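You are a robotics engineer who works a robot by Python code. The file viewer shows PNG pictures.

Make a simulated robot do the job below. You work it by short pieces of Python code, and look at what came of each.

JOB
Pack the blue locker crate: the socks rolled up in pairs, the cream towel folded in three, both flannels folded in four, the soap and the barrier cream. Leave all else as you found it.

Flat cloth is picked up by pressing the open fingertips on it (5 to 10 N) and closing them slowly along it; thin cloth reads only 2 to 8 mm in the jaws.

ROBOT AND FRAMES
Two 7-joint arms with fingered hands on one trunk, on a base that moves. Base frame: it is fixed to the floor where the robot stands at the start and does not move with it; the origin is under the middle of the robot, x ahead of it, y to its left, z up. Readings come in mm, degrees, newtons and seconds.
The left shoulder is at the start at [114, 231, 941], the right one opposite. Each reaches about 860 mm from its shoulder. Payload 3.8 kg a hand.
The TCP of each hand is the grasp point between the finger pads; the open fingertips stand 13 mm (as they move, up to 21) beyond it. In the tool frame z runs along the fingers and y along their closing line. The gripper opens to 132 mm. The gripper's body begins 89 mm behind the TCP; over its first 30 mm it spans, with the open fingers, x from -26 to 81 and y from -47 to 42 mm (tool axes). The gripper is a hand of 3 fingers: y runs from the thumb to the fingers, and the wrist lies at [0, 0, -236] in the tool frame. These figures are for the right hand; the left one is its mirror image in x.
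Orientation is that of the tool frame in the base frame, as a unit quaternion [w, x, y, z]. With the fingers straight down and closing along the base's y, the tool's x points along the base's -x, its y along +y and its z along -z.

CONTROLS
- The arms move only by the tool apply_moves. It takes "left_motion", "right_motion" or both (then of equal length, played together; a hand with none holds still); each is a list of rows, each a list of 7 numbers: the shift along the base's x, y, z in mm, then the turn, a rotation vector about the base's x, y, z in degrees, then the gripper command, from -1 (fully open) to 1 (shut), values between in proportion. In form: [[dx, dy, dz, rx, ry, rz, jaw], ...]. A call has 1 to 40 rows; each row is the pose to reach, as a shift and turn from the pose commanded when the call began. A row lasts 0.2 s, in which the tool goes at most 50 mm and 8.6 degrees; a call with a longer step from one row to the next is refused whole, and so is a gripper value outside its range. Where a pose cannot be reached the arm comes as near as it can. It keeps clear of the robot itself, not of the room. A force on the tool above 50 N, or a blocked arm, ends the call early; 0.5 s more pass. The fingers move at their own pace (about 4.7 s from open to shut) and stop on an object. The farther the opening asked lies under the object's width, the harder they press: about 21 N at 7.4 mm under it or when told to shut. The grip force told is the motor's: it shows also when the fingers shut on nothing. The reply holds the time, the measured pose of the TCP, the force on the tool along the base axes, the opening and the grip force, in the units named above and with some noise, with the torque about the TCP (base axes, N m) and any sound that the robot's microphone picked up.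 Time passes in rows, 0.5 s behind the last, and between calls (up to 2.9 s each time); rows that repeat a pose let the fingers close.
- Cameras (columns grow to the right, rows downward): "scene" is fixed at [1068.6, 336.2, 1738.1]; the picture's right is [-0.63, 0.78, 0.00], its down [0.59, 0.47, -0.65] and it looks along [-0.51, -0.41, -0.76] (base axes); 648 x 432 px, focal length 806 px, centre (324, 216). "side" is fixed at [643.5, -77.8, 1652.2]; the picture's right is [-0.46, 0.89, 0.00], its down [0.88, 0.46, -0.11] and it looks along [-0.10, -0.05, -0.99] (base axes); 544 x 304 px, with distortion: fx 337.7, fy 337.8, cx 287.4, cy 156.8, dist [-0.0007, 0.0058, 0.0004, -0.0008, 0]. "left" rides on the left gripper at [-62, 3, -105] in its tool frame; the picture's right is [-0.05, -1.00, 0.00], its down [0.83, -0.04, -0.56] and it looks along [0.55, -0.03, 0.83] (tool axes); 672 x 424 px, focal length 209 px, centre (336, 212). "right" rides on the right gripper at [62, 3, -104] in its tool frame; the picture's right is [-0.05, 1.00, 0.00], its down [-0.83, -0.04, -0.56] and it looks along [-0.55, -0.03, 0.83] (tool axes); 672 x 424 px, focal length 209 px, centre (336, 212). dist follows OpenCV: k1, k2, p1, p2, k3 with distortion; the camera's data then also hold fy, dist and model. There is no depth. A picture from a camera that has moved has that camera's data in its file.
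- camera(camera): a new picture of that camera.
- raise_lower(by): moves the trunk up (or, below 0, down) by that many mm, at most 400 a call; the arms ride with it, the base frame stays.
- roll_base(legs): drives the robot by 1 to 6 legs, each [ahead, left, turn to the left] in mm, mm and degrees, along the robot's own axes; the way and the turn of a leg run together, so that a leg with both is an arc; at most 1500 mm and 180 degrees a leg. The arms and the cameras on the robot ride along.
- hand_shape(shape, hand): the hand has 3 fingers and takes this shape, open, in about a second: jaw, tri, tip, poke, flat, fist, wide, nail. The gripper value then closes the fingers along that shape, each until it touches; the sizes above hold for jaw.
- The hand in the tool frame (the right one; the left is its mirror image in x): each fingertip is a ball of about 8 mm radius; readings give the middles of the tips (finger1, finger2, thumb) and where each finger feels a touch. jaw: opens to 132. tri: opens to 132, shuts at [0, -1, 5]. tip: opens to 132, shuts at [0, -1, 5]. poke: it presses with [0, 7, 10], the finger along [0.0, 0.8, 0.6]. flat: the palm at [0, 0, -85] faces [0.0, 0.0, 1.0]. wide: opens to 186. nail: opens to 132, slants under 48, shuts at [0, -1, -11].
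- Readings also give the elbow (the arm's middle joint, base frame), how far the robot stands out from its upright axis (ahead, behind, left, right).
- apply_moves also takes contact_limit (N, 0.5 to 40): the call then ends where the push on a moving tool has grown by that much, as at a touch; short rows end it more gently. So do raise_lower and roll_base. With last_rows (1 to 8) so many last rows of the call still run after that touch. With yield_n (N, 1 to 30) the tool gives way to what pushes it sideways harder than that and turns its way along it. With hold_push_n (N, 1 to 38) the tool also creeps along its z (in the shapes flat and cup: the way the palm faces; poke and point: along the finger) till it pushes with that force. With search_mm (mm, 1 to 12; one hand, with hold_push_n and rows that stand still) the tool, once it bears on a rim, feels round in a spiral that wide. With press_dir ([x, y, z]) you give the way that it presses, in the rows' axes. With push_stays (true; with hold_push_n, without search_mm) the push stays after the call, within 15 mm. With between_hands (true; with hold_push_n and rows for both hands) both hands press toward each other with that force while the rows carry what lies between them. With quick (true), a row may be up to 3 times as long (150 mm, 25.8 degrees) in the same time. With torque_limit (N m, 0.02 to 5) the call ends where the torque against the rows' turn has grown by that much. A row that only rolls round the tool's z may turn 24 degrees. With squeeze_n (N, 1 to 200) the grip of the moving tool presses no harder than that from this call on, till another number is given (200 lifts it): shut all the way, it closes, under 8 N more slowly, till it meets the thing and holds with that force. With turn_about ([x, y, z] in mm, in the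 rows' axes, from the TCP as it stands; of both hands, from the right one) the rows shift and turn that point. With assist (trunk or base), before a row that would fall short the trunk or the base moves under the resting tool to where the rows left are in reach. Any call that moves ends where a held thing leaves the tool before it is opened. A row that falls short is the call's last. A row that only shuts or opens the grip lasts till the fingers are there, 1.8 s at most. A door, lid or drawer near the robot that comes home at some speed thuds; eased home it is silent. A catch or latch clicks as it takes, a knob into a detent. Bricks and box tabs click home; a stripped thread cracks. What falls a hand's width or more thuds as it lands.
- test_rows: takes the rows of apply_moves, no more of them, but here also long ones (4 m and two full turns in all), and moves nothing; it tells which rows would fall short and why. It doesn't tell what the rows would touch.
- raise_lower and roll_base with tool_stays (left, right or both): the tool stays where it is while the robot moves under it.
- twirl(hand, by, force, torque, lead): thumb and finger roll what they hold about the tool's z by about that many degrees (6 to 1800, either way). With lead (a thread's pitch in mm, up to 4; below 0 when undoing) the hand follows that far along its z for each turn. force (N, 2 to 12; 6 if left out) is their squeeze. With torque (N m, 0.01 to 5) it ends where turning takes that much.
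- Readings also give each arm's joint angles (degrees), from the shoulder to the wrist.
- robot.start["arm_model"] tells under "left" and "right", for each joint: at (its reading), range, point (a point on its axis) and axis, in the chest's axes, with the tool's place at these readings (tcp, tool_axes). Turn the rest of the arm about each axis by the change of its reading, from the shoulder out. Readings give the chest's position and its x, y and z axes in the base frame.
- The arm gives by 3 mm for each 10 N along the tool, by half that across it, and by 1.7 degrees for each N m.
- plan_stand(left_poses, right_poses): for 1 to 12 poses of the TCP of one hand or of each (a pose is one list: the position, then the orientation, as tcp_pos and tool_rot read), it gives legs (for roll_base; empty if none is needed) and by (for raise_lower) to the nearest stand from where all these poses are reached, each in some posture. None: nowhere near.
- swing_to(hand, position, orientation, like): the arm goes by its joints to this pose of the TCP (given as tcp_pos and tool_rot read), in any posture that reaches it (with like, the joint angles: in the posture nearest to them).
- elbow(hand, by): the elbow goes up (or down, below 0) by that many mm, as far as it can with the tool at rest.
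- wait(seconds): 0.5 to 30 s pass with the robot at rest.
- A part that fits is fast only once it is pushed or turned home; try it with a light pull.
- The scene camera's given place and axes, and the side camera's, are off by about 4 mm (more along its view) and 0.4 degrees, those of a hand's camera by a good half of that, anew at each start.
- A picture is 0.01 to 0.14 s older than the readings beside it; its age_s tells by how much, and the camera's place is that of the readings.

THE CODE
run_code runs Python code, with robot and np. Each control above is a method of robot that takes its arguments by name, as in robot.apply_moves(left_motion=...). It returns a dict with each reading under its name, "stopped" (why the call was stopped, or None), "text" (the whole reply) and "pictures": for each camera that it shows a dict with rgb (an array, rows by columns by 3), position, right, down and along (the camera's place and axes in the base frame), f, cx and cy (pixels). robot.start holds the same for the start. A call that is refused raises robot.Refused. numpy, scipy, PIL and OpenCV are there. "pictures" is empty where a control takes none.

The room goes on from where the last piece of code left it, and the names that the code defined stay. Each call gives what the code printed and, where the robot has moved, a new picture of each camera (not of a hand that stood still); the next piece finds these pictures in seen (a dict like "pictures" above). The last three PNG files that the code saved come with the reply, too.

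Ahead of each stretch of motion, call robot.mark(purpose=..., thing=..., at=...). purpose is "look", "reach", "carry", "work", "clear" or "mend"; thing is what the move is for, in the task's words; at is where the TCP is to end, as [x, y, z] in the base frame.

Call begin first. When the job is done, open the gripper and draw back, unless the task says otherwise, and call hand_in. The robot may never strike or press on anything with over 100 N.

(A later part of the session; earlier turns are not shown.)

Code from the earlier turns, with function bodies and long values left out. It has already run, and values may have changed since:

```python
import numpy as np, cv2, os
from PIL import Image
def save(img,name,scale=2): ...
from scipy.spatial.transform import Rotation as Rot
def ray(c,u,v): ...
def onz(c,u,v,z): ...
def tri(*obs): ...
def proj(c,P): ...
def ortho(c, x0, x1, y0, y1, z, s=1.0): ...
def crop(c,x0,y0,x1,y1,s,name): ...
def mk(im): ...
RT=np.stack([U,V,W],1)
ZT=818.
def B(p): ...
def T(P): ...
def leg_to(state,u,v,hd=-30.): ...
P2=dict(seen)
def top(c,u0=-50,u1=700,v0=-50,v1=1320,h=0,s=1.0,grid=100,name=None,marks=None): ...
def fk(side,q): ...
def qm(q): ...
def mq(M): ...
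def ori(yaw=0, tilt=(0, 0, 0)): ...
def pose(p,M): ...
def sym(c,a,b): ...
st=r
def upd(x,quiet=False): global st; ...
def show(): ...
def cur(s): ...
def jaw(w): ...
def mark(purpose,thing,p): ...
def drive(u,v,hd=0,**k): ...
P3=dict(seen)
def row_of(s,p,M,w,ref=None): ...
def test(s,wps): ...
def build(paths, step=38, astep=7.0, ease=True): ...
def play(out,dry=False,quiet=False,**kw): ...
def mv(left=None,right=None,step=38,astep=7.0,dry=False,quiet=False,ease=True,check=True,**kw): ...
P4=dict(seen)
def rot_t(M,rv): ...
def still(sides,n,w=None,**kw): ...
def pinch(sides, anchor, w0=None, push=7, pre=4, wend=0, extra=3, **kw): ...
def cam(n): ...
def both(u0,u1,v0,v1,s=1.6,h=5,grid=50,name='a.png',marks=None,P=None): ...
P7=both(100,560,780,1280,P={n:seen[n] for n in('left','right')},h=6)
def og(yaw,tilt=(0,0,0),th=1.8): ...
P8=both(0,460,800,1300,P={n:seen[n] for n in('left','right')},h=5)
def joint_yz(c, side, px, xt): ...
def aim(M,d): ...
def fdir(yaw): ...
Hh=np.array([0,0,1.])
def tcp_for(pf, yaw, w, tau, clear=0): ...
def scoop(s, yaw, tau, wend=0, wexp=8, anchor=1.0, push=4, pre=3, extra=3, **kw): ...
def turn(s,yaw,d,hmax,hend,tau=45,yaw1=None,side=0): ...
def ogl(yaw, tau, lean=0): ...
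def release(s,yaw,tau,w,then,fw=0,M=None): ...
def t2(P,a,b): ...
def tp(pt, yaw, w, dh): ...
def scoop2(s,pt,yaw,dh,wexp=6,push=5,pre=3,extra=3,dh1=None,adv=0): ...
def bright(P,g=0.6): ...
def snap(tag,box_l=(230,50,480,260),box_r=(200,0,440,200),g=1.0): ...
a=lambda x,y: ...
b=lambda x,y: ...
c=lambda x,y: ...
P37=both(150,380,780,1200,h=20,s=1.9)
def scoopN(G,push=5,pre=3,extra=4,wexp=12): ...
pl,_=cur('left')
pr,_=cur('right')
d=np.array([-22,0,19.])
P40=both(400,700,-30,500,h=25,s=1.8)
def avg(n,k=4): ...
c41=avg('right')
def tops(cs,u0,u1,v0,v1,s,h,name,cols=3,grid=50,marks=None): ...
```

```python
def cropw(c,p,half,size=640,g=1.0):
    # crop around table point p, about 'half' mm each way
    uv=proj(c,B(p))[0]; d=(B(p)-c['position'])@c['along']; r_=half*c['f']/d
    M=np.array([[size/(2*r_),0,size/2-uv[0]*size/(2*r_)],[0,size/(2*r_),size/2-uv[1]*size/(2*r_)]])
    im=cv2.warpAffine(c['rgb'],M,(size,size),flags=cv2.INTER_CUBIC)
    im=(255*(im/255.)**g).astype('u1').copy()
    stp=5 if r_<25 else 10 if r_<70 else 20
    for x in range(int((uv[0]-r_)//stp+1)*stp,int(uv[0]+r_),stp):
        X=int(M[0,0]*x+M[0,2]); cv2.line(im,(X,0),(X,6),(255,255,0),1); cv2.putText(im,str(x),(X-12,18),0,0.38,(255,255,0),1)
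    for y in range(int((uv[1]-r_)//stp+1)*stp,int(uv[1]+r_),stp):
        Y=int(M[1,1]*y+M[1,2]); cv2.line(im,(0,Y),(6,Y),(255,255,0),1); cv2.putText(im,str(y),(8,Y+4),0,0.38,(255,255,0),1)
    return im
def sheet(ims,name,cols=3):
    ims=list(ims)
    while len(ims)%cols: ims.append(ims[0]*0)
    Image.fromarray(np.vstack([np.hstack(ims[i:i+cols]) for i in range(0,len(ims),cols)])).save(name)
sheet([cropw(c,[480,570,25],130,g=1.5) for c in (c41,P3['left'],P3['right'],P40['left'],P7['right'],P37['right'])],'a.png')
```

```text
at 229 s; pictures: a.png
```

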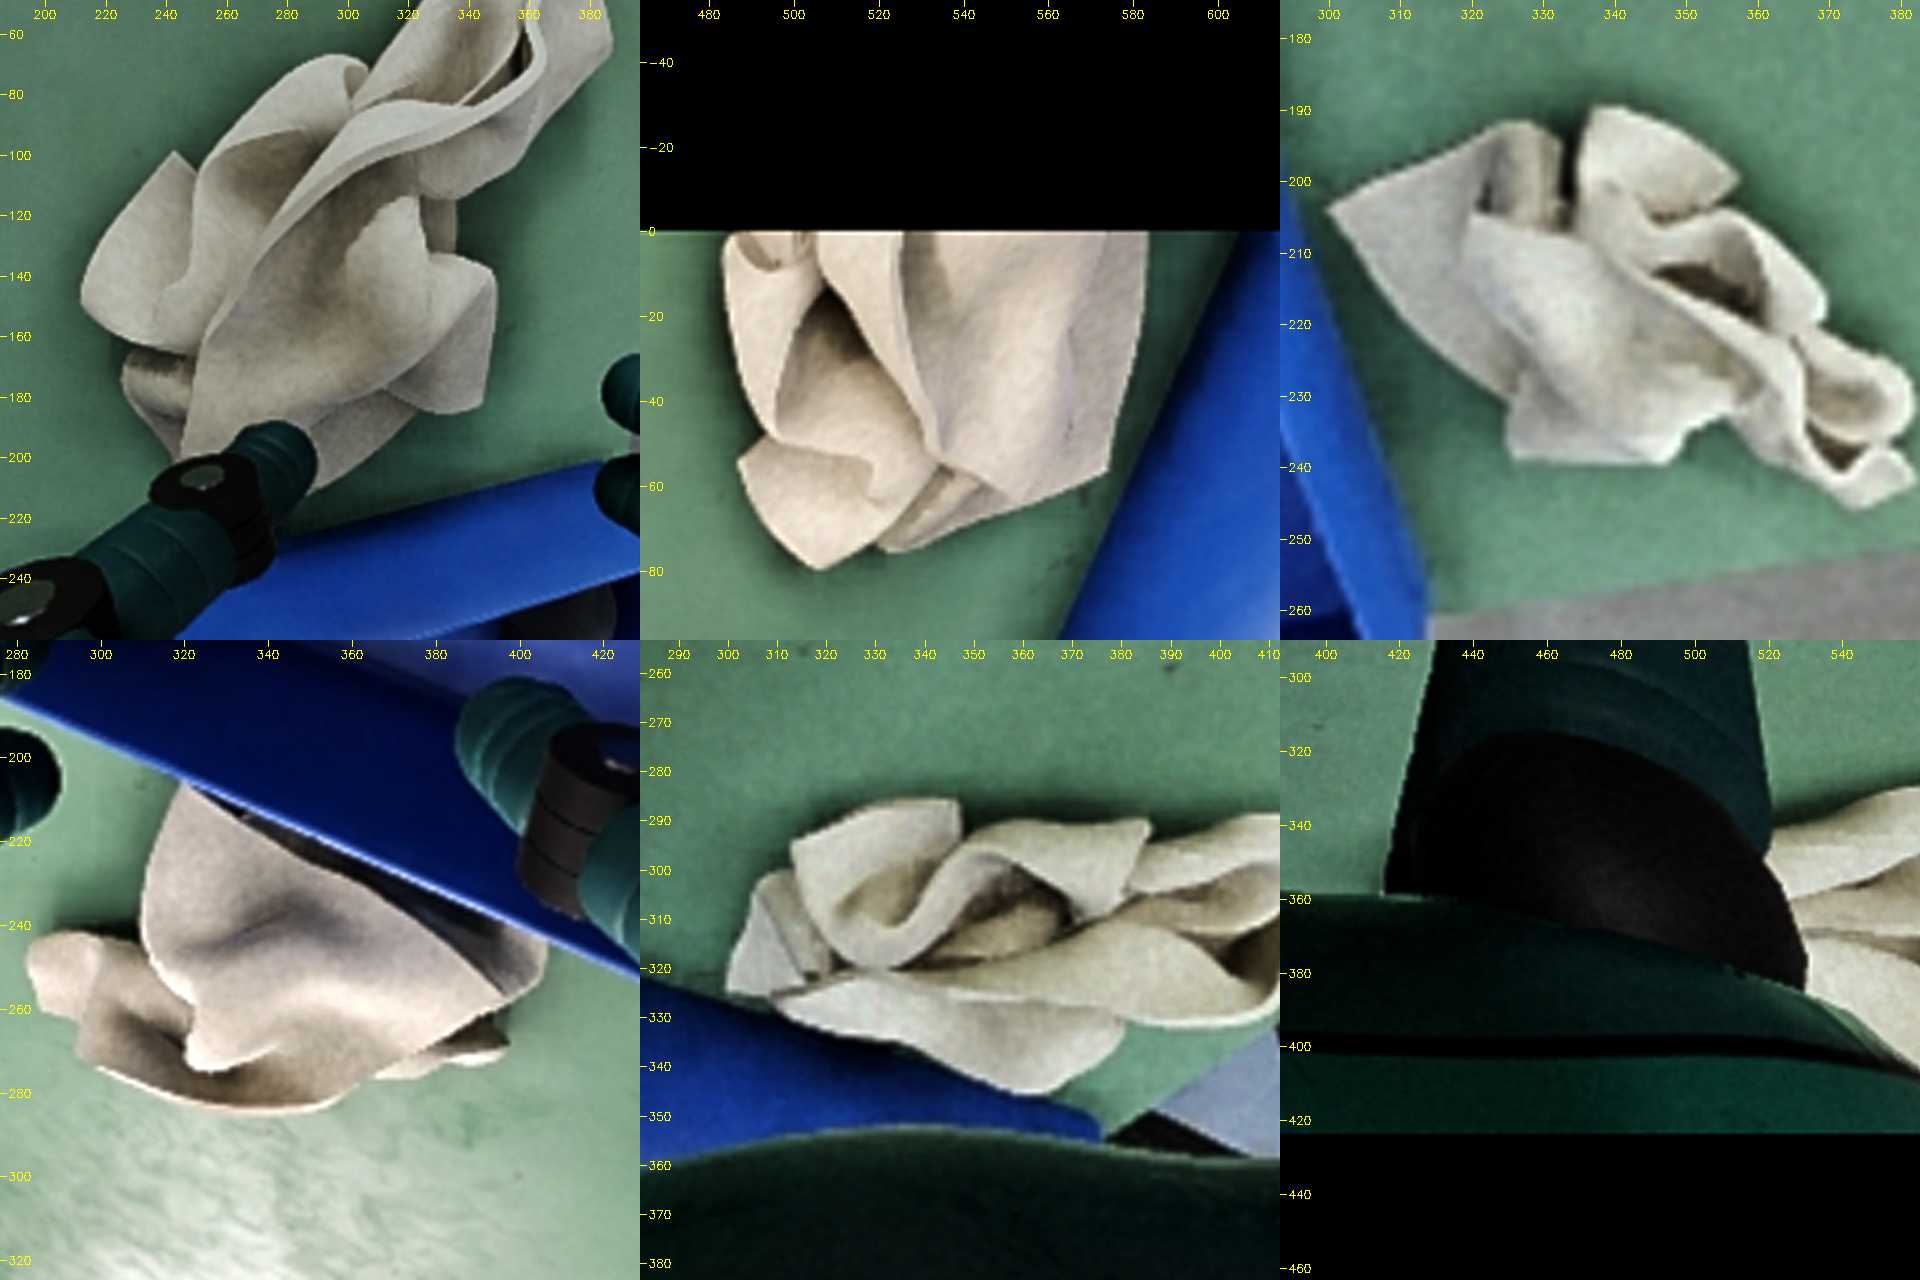

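```python
def tt(*o):
    X,e=tri(*o); return T(X),e
print('D',tt((P40['left'],397,257),(P3['left'],552,63),(P3['right'],320,204.5),(P7['right'],308.5,326),(c41,245,199)))
print('A',tt((P3['left'],574,56),(P3['right'],300,204),(P7['right'],299.5,324.5)))
print('C',tt((P3['left'],486.5,54),(P3['right'],357.5,200),(P7['right'],347,286),(c41,243,99)))
print('B',tt((P3['right'],382,241),(c41,382,34),(P40['left'],292,260)))
print('E',tt((P3['right'],325.5,239),(c41,344,182)))
# hem D->B and D->E by epipolar match between the two near views
def match(c1,pts,c2,poly):
    poly=np.array(poly,float); Q=np.vstack([np.linspace(poly[i],poly[i+1],30) for i in range(len(poly)-1)])
    for p in pts:
        es=[sum(tri((c1,*p),(c2,*q))[1]) for q in Q]; i=int(np.argmin(es)); print(p,T(tri((c1,*p),(c2,*Q[i]))[0]),round(es[i],1))
match(c41,[(250,175),(256,152),(272,125),(295,103),(320,95),(350,80)],P40['left'],[(397,257),(380,266),(363,276),(350,282),(332,283),(313,279),(298,273),(294,268)])
match(c41,[(290,189),(310,178),(330,162),(345,141)],P40['left'],[(397,257),(380,244),(360,230),(340,219),(321,206)])
```

```text
D (array([414.1, 533.4,  40.2]), [1.1, 1.6, 3.1, 0.9, 2.0])
A (array([418.6, 470.8,   7.8]), [2.7, 2.8, 0.8])
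C (array([442. , 633.8,   3.5]), [0.7, 2.3, 1.0, 2.0])
B (array([596.7, 685.3,  19.1]), [2.3, 6.5, 5.7])
E (array([552.6, 513.7,  16.9]), [1.0, 1.0])
(250, 175) [428.8 561.3  44.4] 0.2
(256, 152) [441.1 585.7  46.9] 0.4
(272, 125) [462.2 611.9  58.3] 0.4
(295, 103) [486.9 629.   61.8] 0.4
(320, 95) [510.7 634.1  66. ] 0.2
(350, 80) [543.  644.2  64.3] 0.2
(290, 189) [471.  526.1  28.1] 0.4
(310, 178) [502.2 530.4  16.7] 0.0
(330, 162) [540.6 539.7  -3.9] 0.2
(345, 141) [573.8 558.4 -32.8] 8.6
at 229 s; pictures: none, as the robot has not moved
```

```python
def at_pinch(p,M): return np.array(p,float)-5*(RT.T@M)[:,2]
MD=og(-70,th=50); hd=-fdir(-70)
gD=at_pinch([438,547,40],MD)
mark('reach','the cream towel (top corner)',gD)
mv(right=[(gD-hd*75+Hh*70,og(-76,th=42),32),(gD-hd*55+Hh*6,MD,32,22)])
P42={'right':avg('right',2)}
sheet([cropw(P42['right'],[430,545,35],70,800)],'a.png',1)
print(proj(P42['right'],B([[414,533,40],[438,547,40]])))
```

```text
9 rows: every row is in reach
t 231.3 stopped None | base [-161.8  748.2] 0.0 chest z 1164.6
  left [476.9 849.8 184.8] z [ 36.   7. -93.] y [92. 16. 37.] w 56.8 gf 0.0 F [-0.7 -0.  -0.5] q [ 113.   42.  -93.   74.  -91.   71. -113.]
  right [382.5 527.7  48.9] z [ 72.  26. -64.] y [60. 22. 76.] w 31.6 gf 0.1 F [ 0.1 -0.3  0.6] q [ 78.  76. -92. 119.  15. -38.  86.]
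   > right joints allow a turn about the tool's z of: [210.0, -310.0]
   > stops so far: 1
[[356.5 185.2]
 [377.  166.4]]
at 231 s; pictures: scene, right, side, a.png
```

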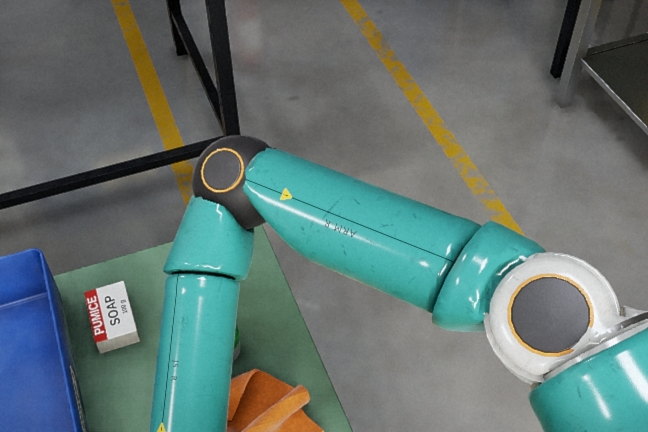

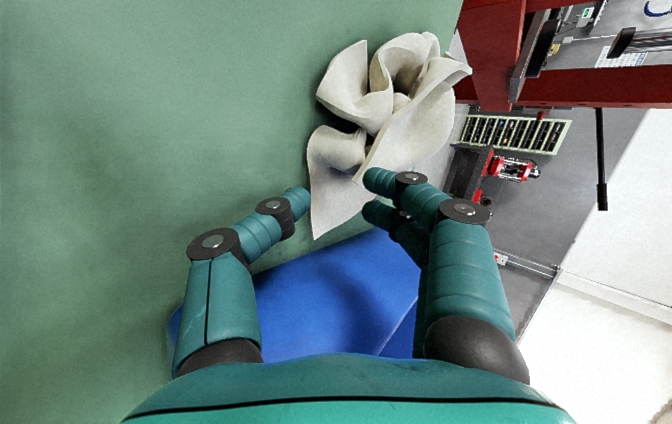

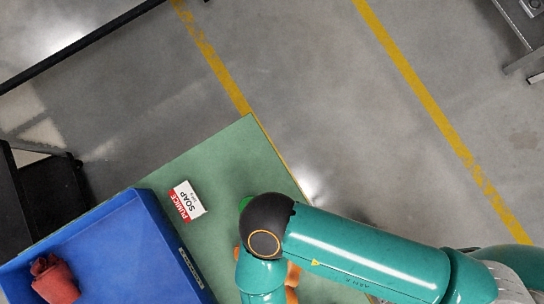

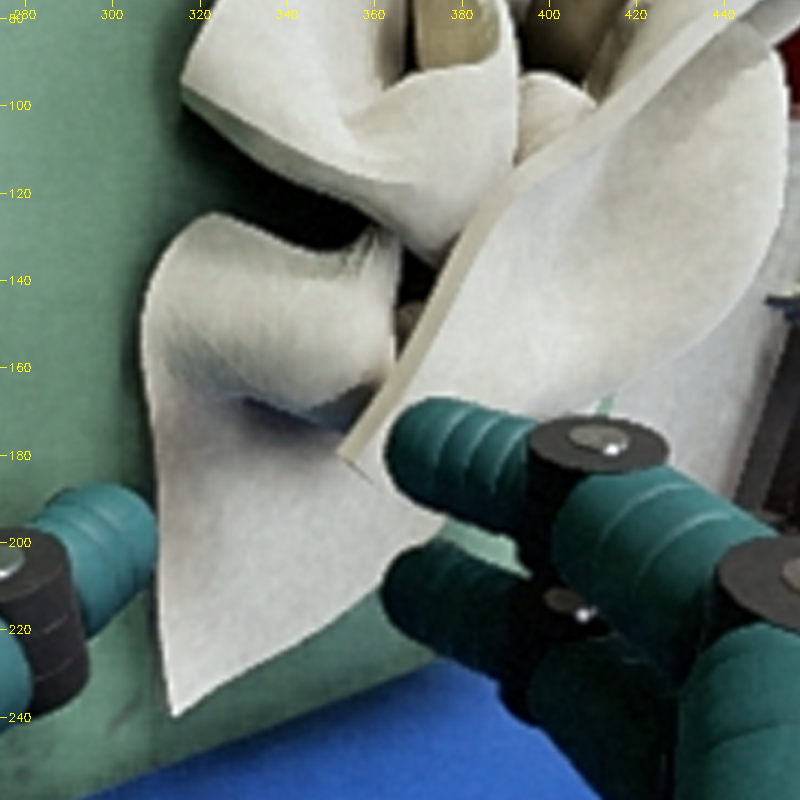

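```python
gD=at_pinch([437,545,40],MD)
mv(right=[(gD,MD,32)],step=14,quiet=True)
still(['right'],3,w=0)
print(st['right_fingertips'])
mark('work','the cream towel (lift it open)',[400,640,230])
mv(right=[(gD+[-5,12,70],og(-66,th=56),0),([400,640,230],og(-60,th=66),0)],step=30)
print(st['right_fingertips'])
```

```text
5 rows: every row is in reach
t 235.2 stopped None | base [-161.8  748.2] 0.0 chest z 1164.6
  left [476.9 849.8 184.9] z [ 36.   7. -93.] y [92. 16. 37.] w 56.8 gf 0.1 F [-0.6  0.  -0.6] q [ 113.   42.  -93.   74.  -91.   71. -113.]
  right [433.6 544.   43.4] z [ 72.  26. -64.] y [60. 22. 77.] w 0.0 gf 21.6 F [-0.  -0.1  0.6] q [ 81.  69. -92. 108.  21. -34.  82.]
   > right joints allow a turn about the tool's z of: [210.0, -320.0]
   > stops so far: 1
[[12.8, 7.8, 5.9], [-11.2, 6.0, 5.8], [-0.1, -9.7, 5.3]]
9 rows: every row is in reach
t 237.5 stopped None | base [-161.8  748.2] 0.0 chest z 1164.8
  left [476.9 849.7 184.8] z [ 36.   7. -93.] y [92. 16. 37.] w 56.8 gf 0.1 F [-0.7 -0.3 -0.5] q [ 113.   42.  -93.   74.  -91.   71. -113.]
  right [399.4 639.7 230. ] z [ 79.  46. -41.] y [36. 20. 91.] w 0.0 gf 21.2 F [ 0.3 -0.5 -0.1] q [ 93.  76. -84. 126.  21. -40.  84.]
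   > right joints allow a turn about the tool's z of: [200.0, -320.0]
   > stops so far: 1
[[12.8, 7.8, 5.9], [-11.2, 6.0, 5.8], [-0.3, -8.7, 5.4]]
at 238 s; pictures: scene, right, side
```

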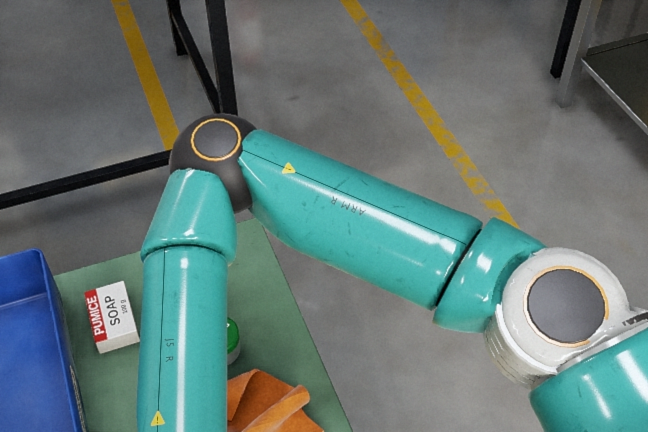

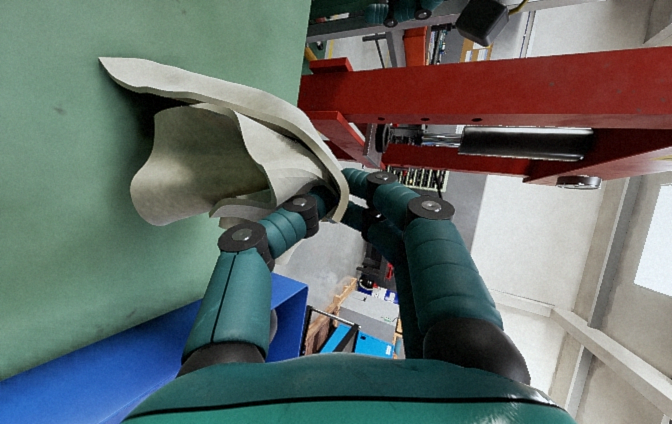

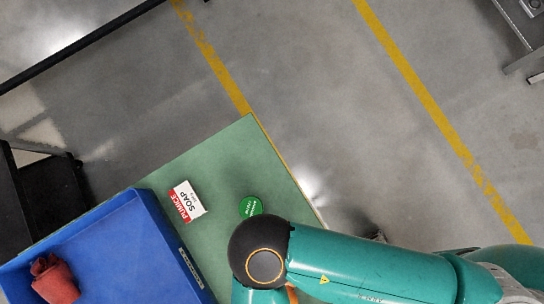

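```python
P43={n:avg(n,2) for n in('left','right')}
save(P43['left']['rgb'],'b.png',1.3); crop(P43['right'],80,20,400,270,4,'a.png')
for h in (5,20,40,60): X=T(onz(P43['right'],98.5,57,ZT+h)); print(X,np.linalg.norm(X-cur('right')[0]))
```

```text
[377.8 723.    5. ] 240.89657214759023
[372.8 718.7  20. ] 225.93833099840458
[366.1 712.9  40. ] 206.3332244384383
[359.4 707.2  60. ] 187.2273221930153
at 240 s; pictures: b.png, a.png
```

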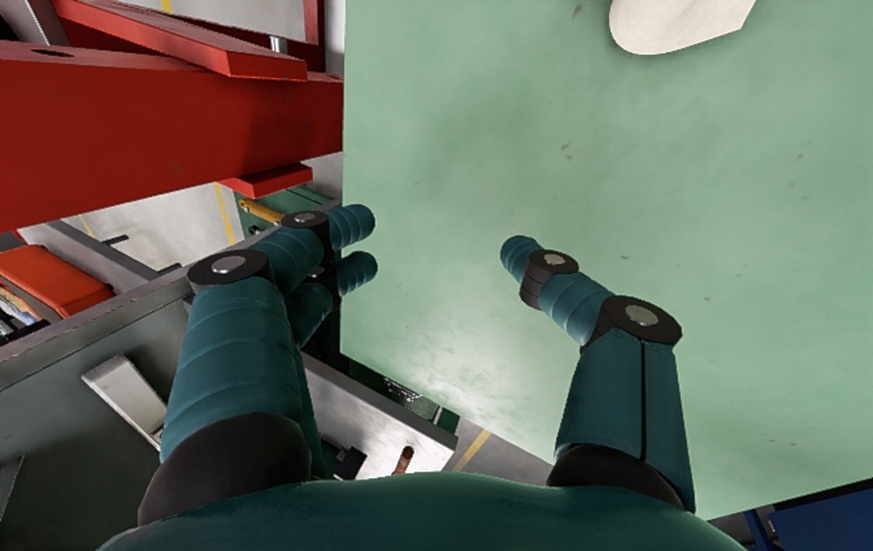

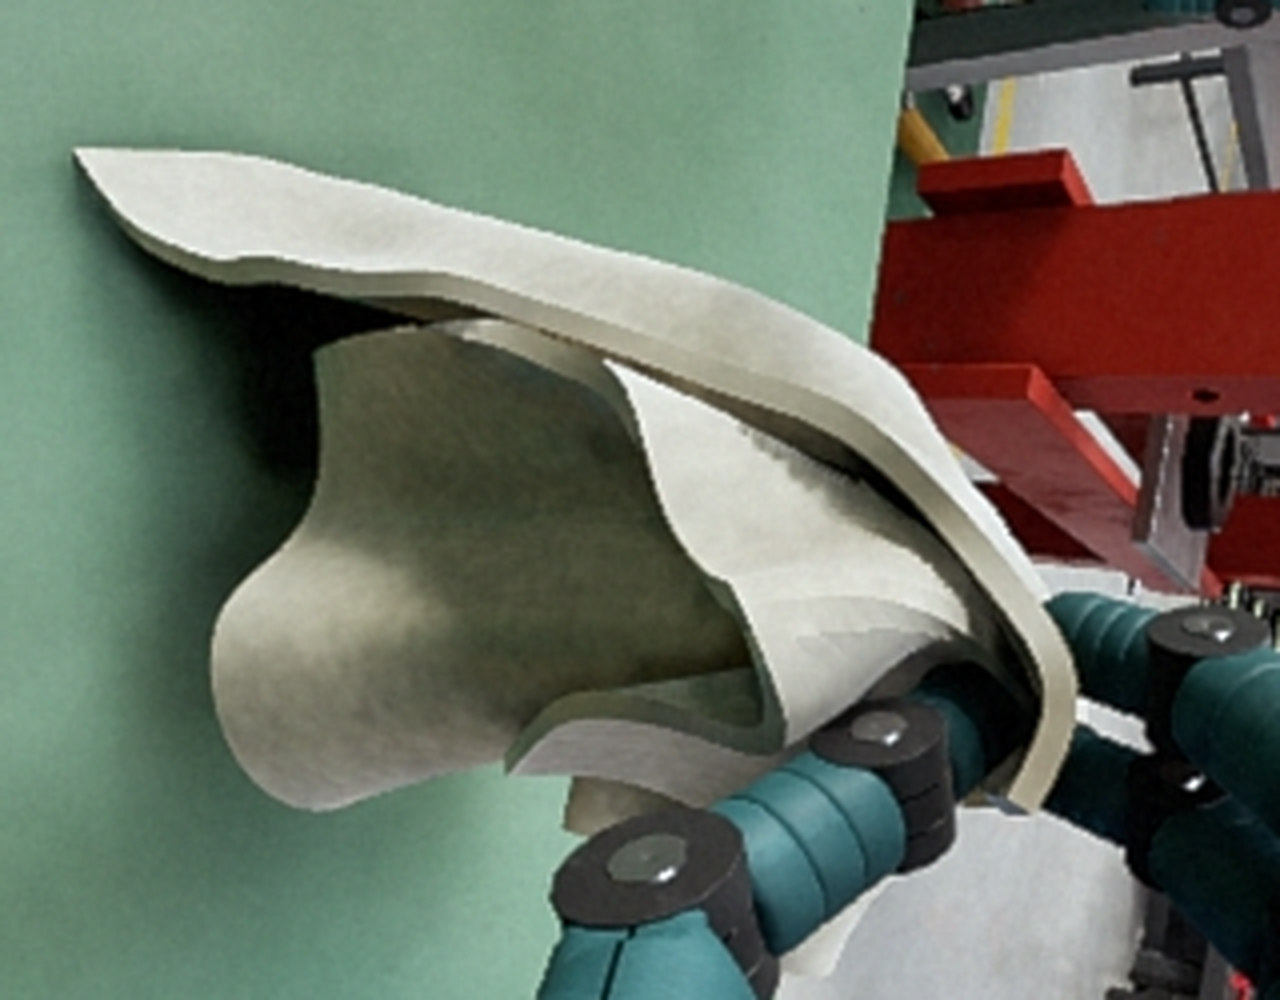

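```python
mark('work','the cream towel (lift it open)',[370,800,370])
ML=aim(ori(-70),[0.45,-0.75,-0.5])
print(RT.T@ML*100)
mv(right=[([400,650,370],og(-60,th=72),0)],left=[([350,900,190],ML,40)],step=30)
drive(-200,900,0)
P44={n:avg(n,2) for n in('left','right')}
```

```text
[[ -8.8  89.   44.7]
 [ 51.6  42.4 -74.4]
 [-85.2  16.5 -49.6]]
10 rows: every row is in reach
t 242.1 stopped None | base [-161.8  748.2] 0.0 chest z 1165.0
  left [349.9 900.1 190.5] z [ 45. -74. -50.] y [89. 43. 16.] w 40.3 gf 0.0 F [-0.1 -0.3 -0.1] q [  75.   86.  -70.  116.  -61.   19. -134.]
  right [400.9 649.7 369.8] z [ 82.  48. -31.] y [27. 15. 95.] w 0.0 gf 21.1 F [ 0.2 -0.5 -0.2] q [109.  80. -81. 126.  39. -40.  77.]
   > left joints allow a turn about the tool's z of: [40.0, -360.0]
   > right joints allow a turn about the tool's z of: [210.0, -310.0]
   > stops so far: 1
t 244.7 stopped None | base [-199.   901.7] 0.2 chest z 1165.3
  left [ 311.8 1052.4  190.3] z [ 44. -74. -50.] y [89. 42. 16.] w 40.3 gf 0.0 F [-0.4 -0.7 -0.3] q [  75.   86.  -70.  116.  -61.   19. -134.]
  right [362.  801.8 369.4] z [ 82.  48. -31.] y [27. 15. 95.] w 0.0 gf 21.0 F [ 0.4 -0.3 -0.1] q [109.  80. -81. 126.  39. -40.  77.]
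   > stops so far: 1
at 245 s; pictures: scene, right, left, side
```

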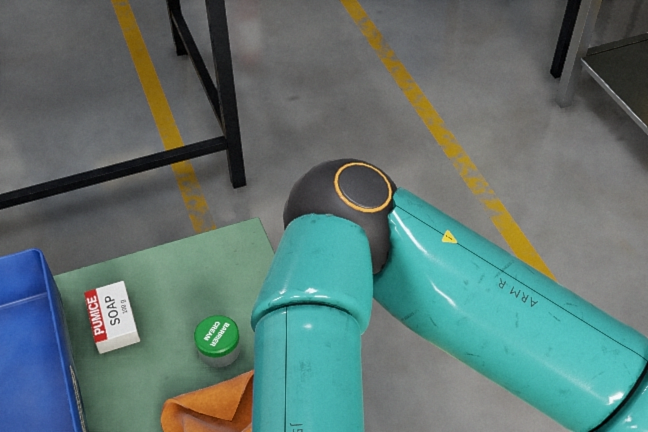

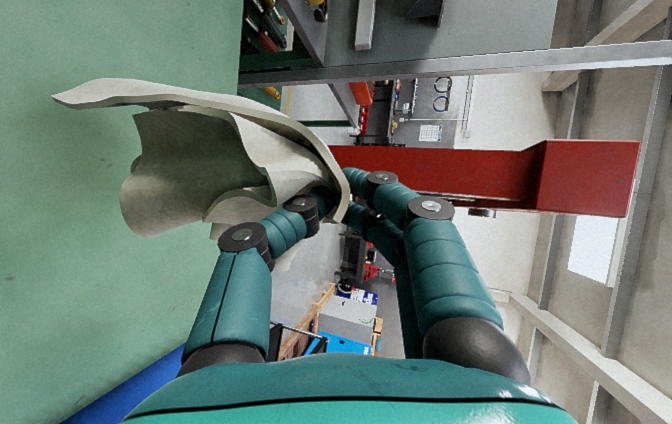

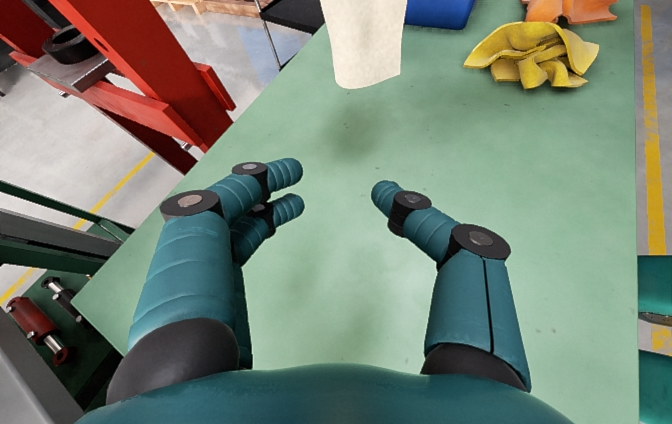

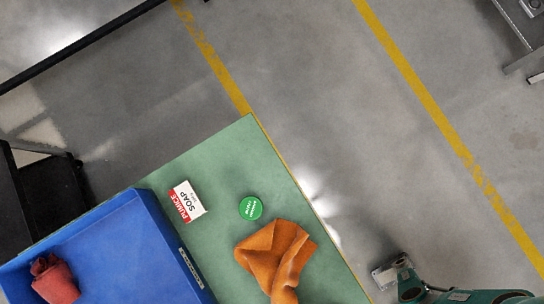

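```python
crop(P44['left'],290,0,450,110,7,'a.png'); crop(P44['right'],30,50,380,290,4,'b.png')
Bc,e=tt((P44['left'],400,74),(P44['right'],51,96)); print(Bc,e,np.linalg.norm(Bc-cur('right')[0]))
match(P44['left'],[(401,55),(403,30),(406,5)],P44['right'],[(51,96),(62,103),(75,108),(110,105),(150,103),(200,107),(250,117),(300,135)])
match(P44['left'],[(385,81),(370,86),(352,89),(338,85)],P44['right'],[(51,96),(75,88),(95,79),(110,78),(130,79)])
```

```text
[336.8 855.1 145.8] [0.9, 0.9] 231.25732136245787
(401, 55) [339.6 849.2 161.6] 0.0
(403, 30) [341.2 848.3 183.2] 0.2
(406, 5) [341.5 849.2 202.4] 0.0
(385, 81) [349.3 865.7 141.6] 0.2
(370, 86) [362.  879.8 142.2] 0.0
(352, 89) [379.9 890.3 141.9] 0.0
(338, 85) [391.2 894.3 144.3] 9.4
at 245 s; pictures: a.png, b.png
```

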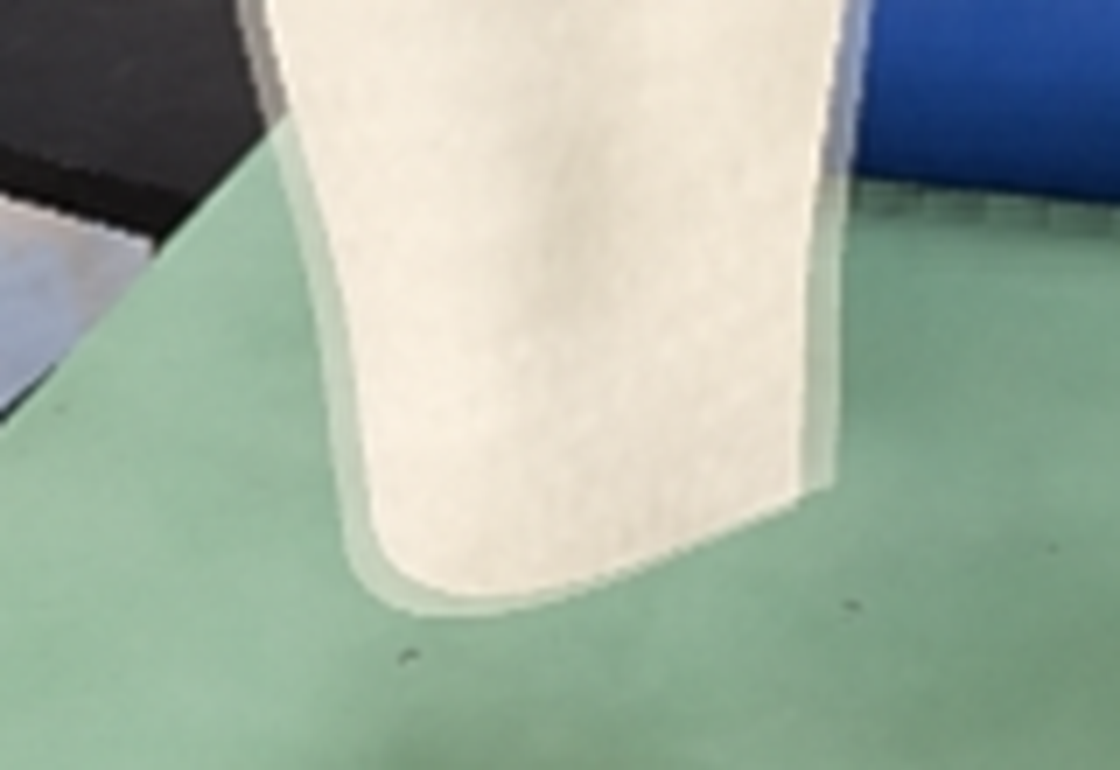

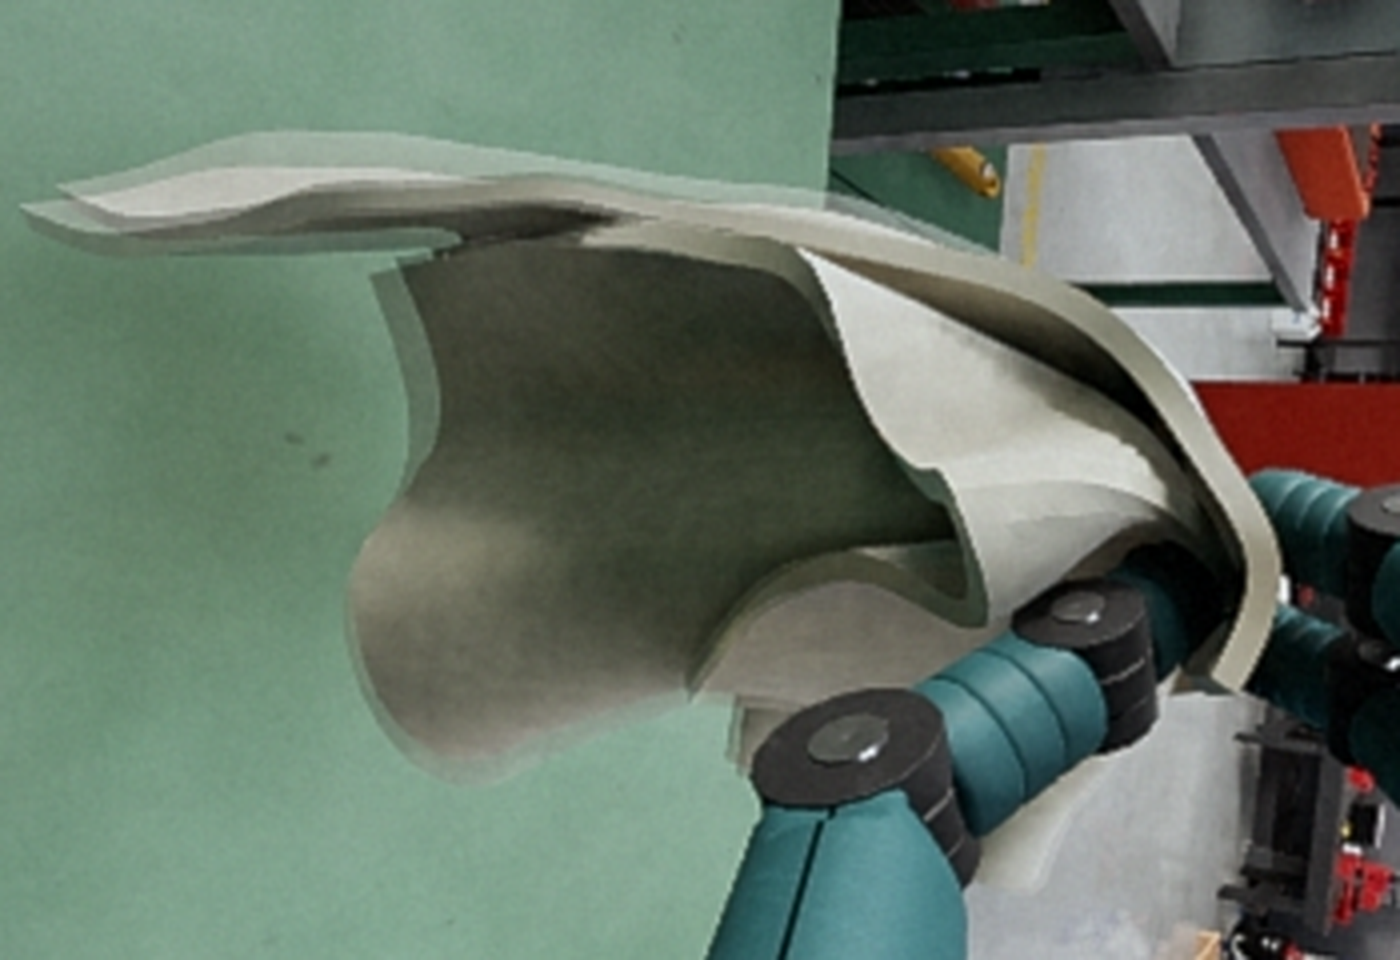

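```python
def frame(z,x):
    z=np.array(z,float); z/=np.linalg.norm(z); x=np.array(x,float); x=x-z*(x@z); x/=np.linalg.norm(x)
    return RT@np.stack([x,np.cross(z,x),z],1)
def hdir(az,down): a,d=np.radians([az,down]); return np.array([np.cos(a)*np.cos(d),np.sin(a)*np.cos(d),-np.sin(d)])
pR=np.array([450,880,400.]); rel=Bc-cur('right')[0]
Bn=pR+Rot.from_euler('z',-38,degrees=True).apply(rel); print(Bn)
zL=hdir(-10,14); ML=frame(zL,[0,0,-1])
gB=Bn+np.array([20,0,24])-5*zL
mark('reach','the cream towel (second corner)',gB)
mv(right=[(pR,og(-98,th=72),0),(None,)],left=[(gB-zL*130+[0,50,10],frame(hdir(-25,18),[0,0,-1]),44),(gB-zL*95,ML,44)],step=22)
upd(robot.wait(seconds=1.5),True)
P45={n:cam(n) for n in('left','right')}
```

```text
[462.9 937.5 176.4]
10 rows: every row is in reach
t 249.0 stopped None | base [-199.   901.8] 0.2 chest z 1165.2
  left [387.1 954.8 224.4] z [ 96. -17. -24.] y [17. 99. -0.] w 44.1 gf 0.0 F [-0.7 -0.3 -0.3] q [ 121.   45. -119.  121.   10.  -74. -140.]
  right [449.3 880.3 400.6] z [ 94. -13. -31.] y [31. -4. 95.] w 0.0 gf 21.0 F [ 0.3 -0.3 -0.1] q [120.  39. -83.  94.  39. -85.  93.]
   > left joints allow a turn about the tool's z of: [60.0, -360.0]
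   > right joints allow a turn about the tool's z of: [160.0, -290.0]
   > stops so far: 1
at 251 s; pictures: scene, right, left, side
```

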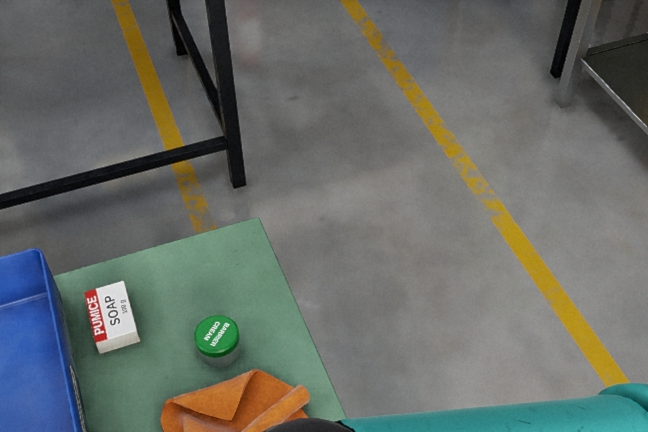

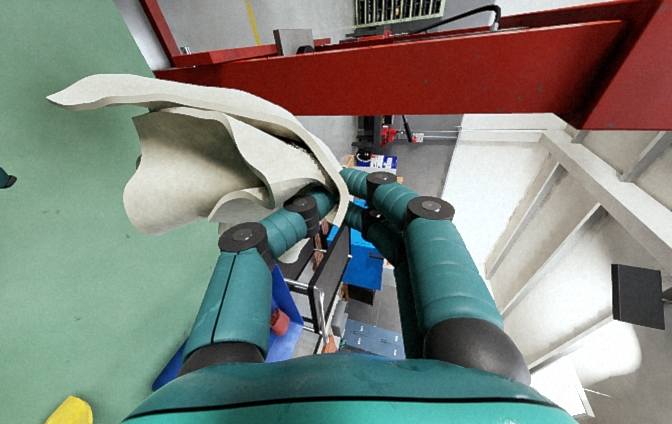

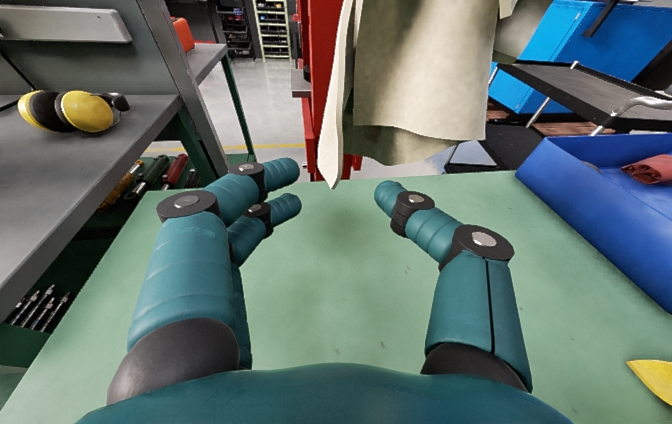

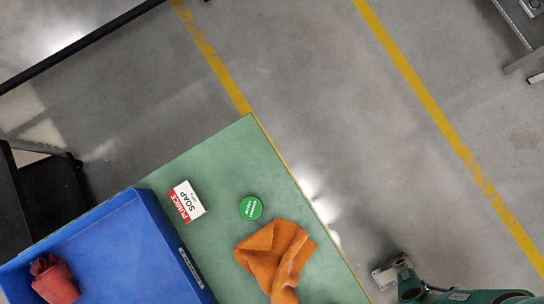

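```python
P45={n:cam(n) for n in('left','right')}
crop(P45['left'],280,0,540,220,5,'a.png'); crop(P45['right'],30,50,380,290,4,'b.png')
print(tt((P45['left'],333,189),(P45['right'],47,98)))
print(tt((P45['left'],354,124),(P45['right'],133,117)))
print(tt((P45['left'],485,139),(P45['right'],152,234)))
```

```text
(array([464.2, 938.4, 165.4]), [2.9, 2.9])
(array([475.3, 920.9, 229. ]), [2.8, 2.8])
(array([424.6, 839.2, 239.9]), [0.7, 0.7])
at 254 s; pictures: a.png, b.png
```

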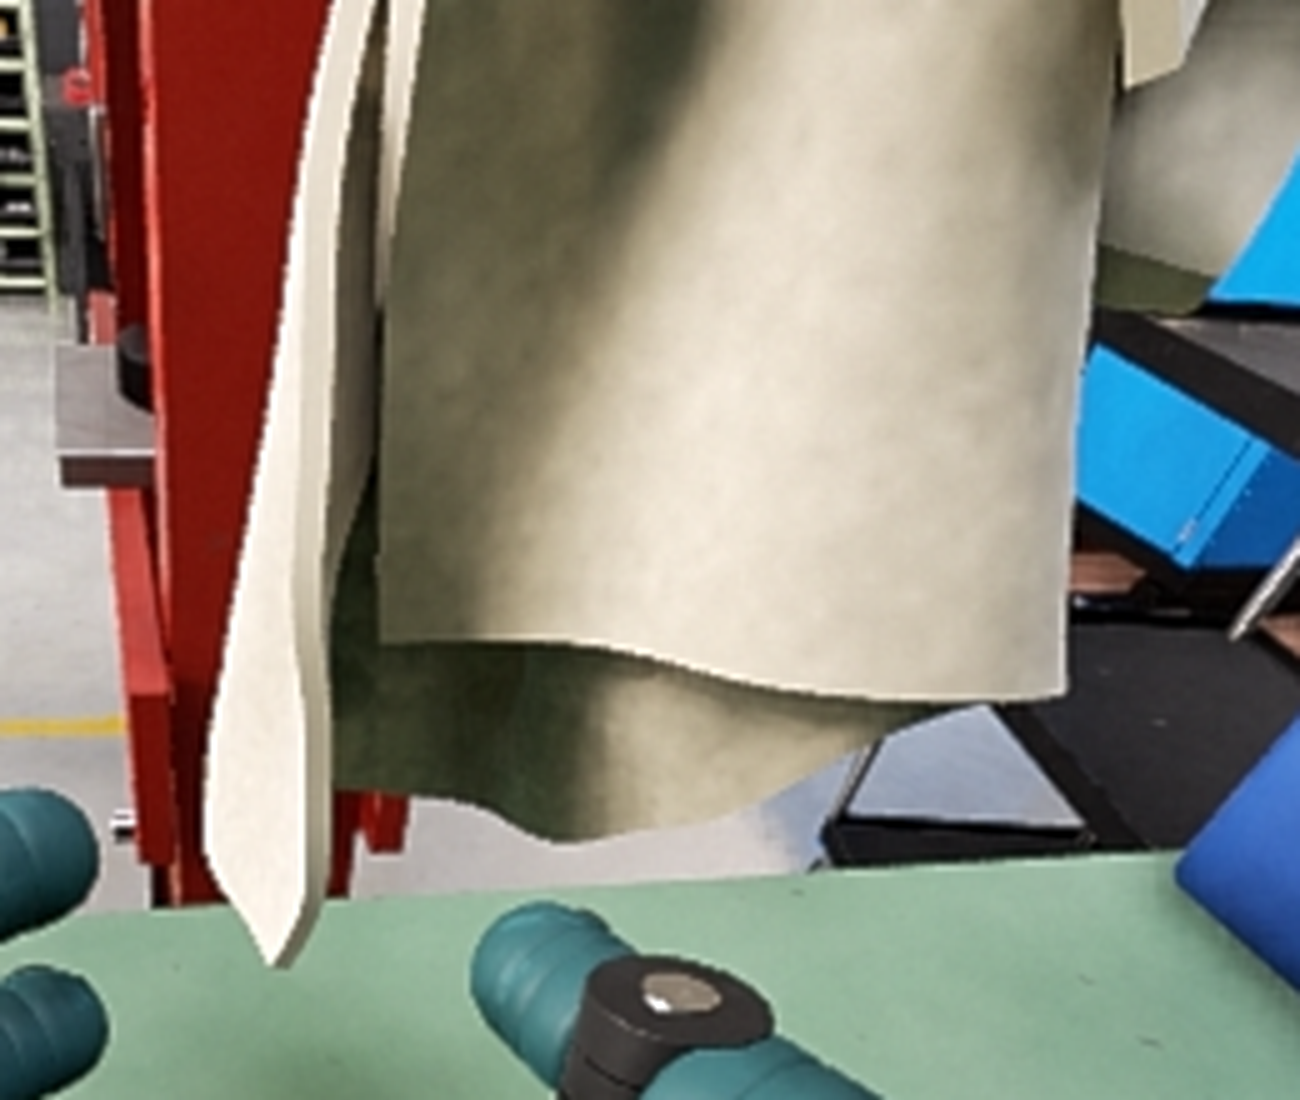

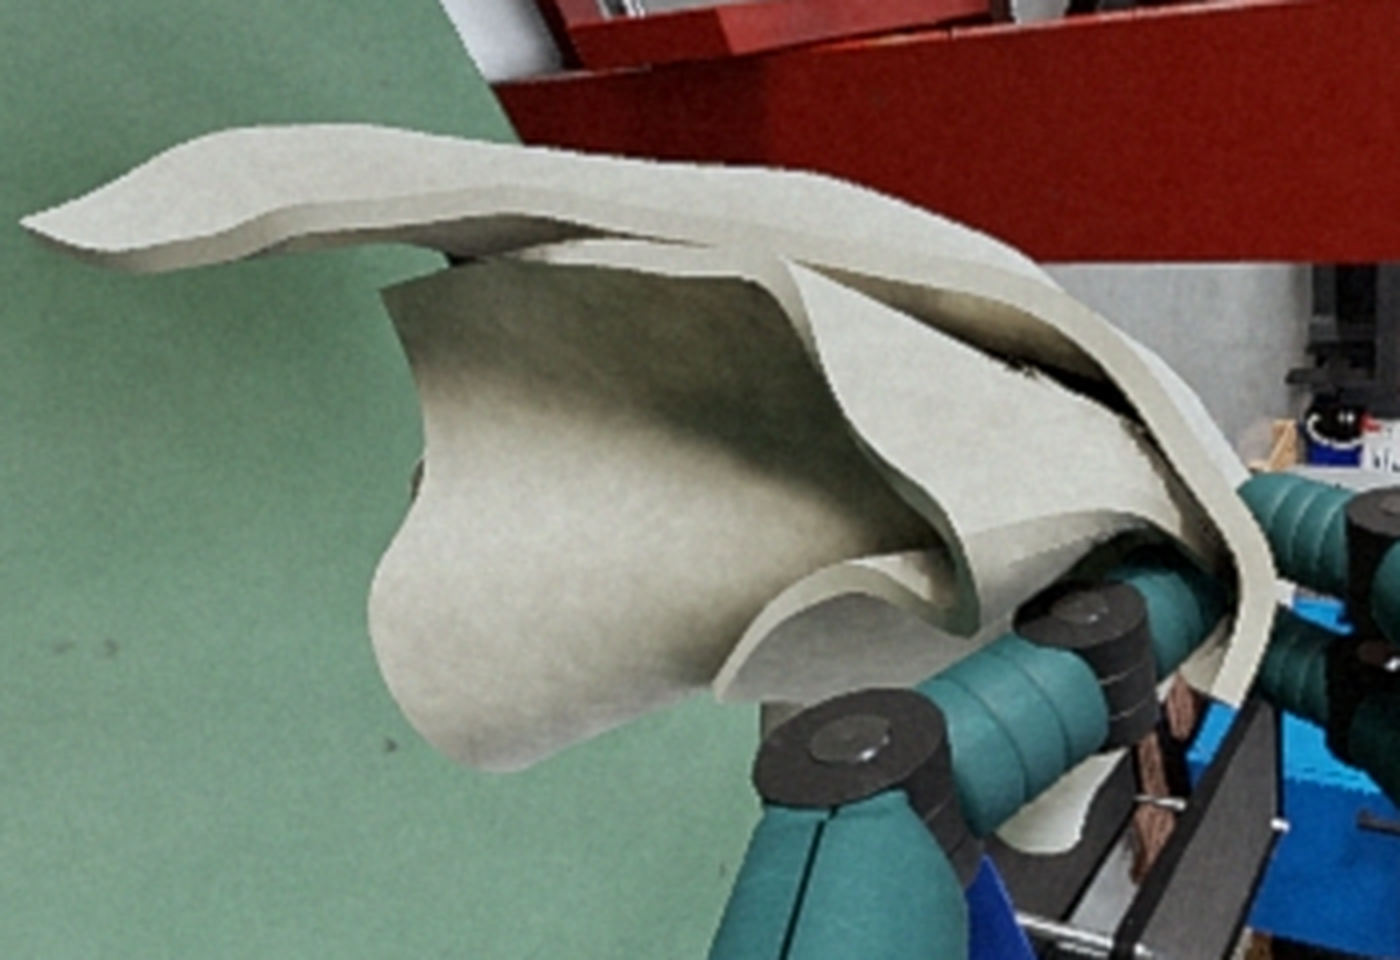

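```python
gB=np.array([484,938,190.])-5*zL
mv(left=[(gB,ML,36)],step=20,quiet=True)
P46={n:cam(n) for n in('left','right')}
still(['left'],3,w=0); print(st['left_fingertips'])
sheet([cropw(P46[n],gB,70,700) for n in P46],'a.png',2)
```

```text
6 rows: every row is in reach
t 260.1 stopped None | base [-199.   901.8] 0.2 chest z 1165.1
  left [479.3 938.7 191.4] z [ 95. -17. -24.] y [17. 98. -0.] w 0.0 gf 21.0 F [-0.5 -0.7 -0.5] q [ 115.   38. -119.   97.    8.  -60. -140.]
  right [449.3 880.3 400.4] z [ 94. -13. -31.] y [31. -4. 95.] w 0.0 gf 21.0 F [ 0.1 -0.4 -0.1] q [120.  39. -83.  94.  39. -85.  93.]
   > left joints allow a turn about the tool's z of: [60.0, -350.0]
   > stops so far: 1
[[-12.1, 6.1, 6.2], [12.2, 5.6, 5.8], [0.0, -9.3, 5.5]]
at 260 s; pictures: scene, left, side, a.png
```

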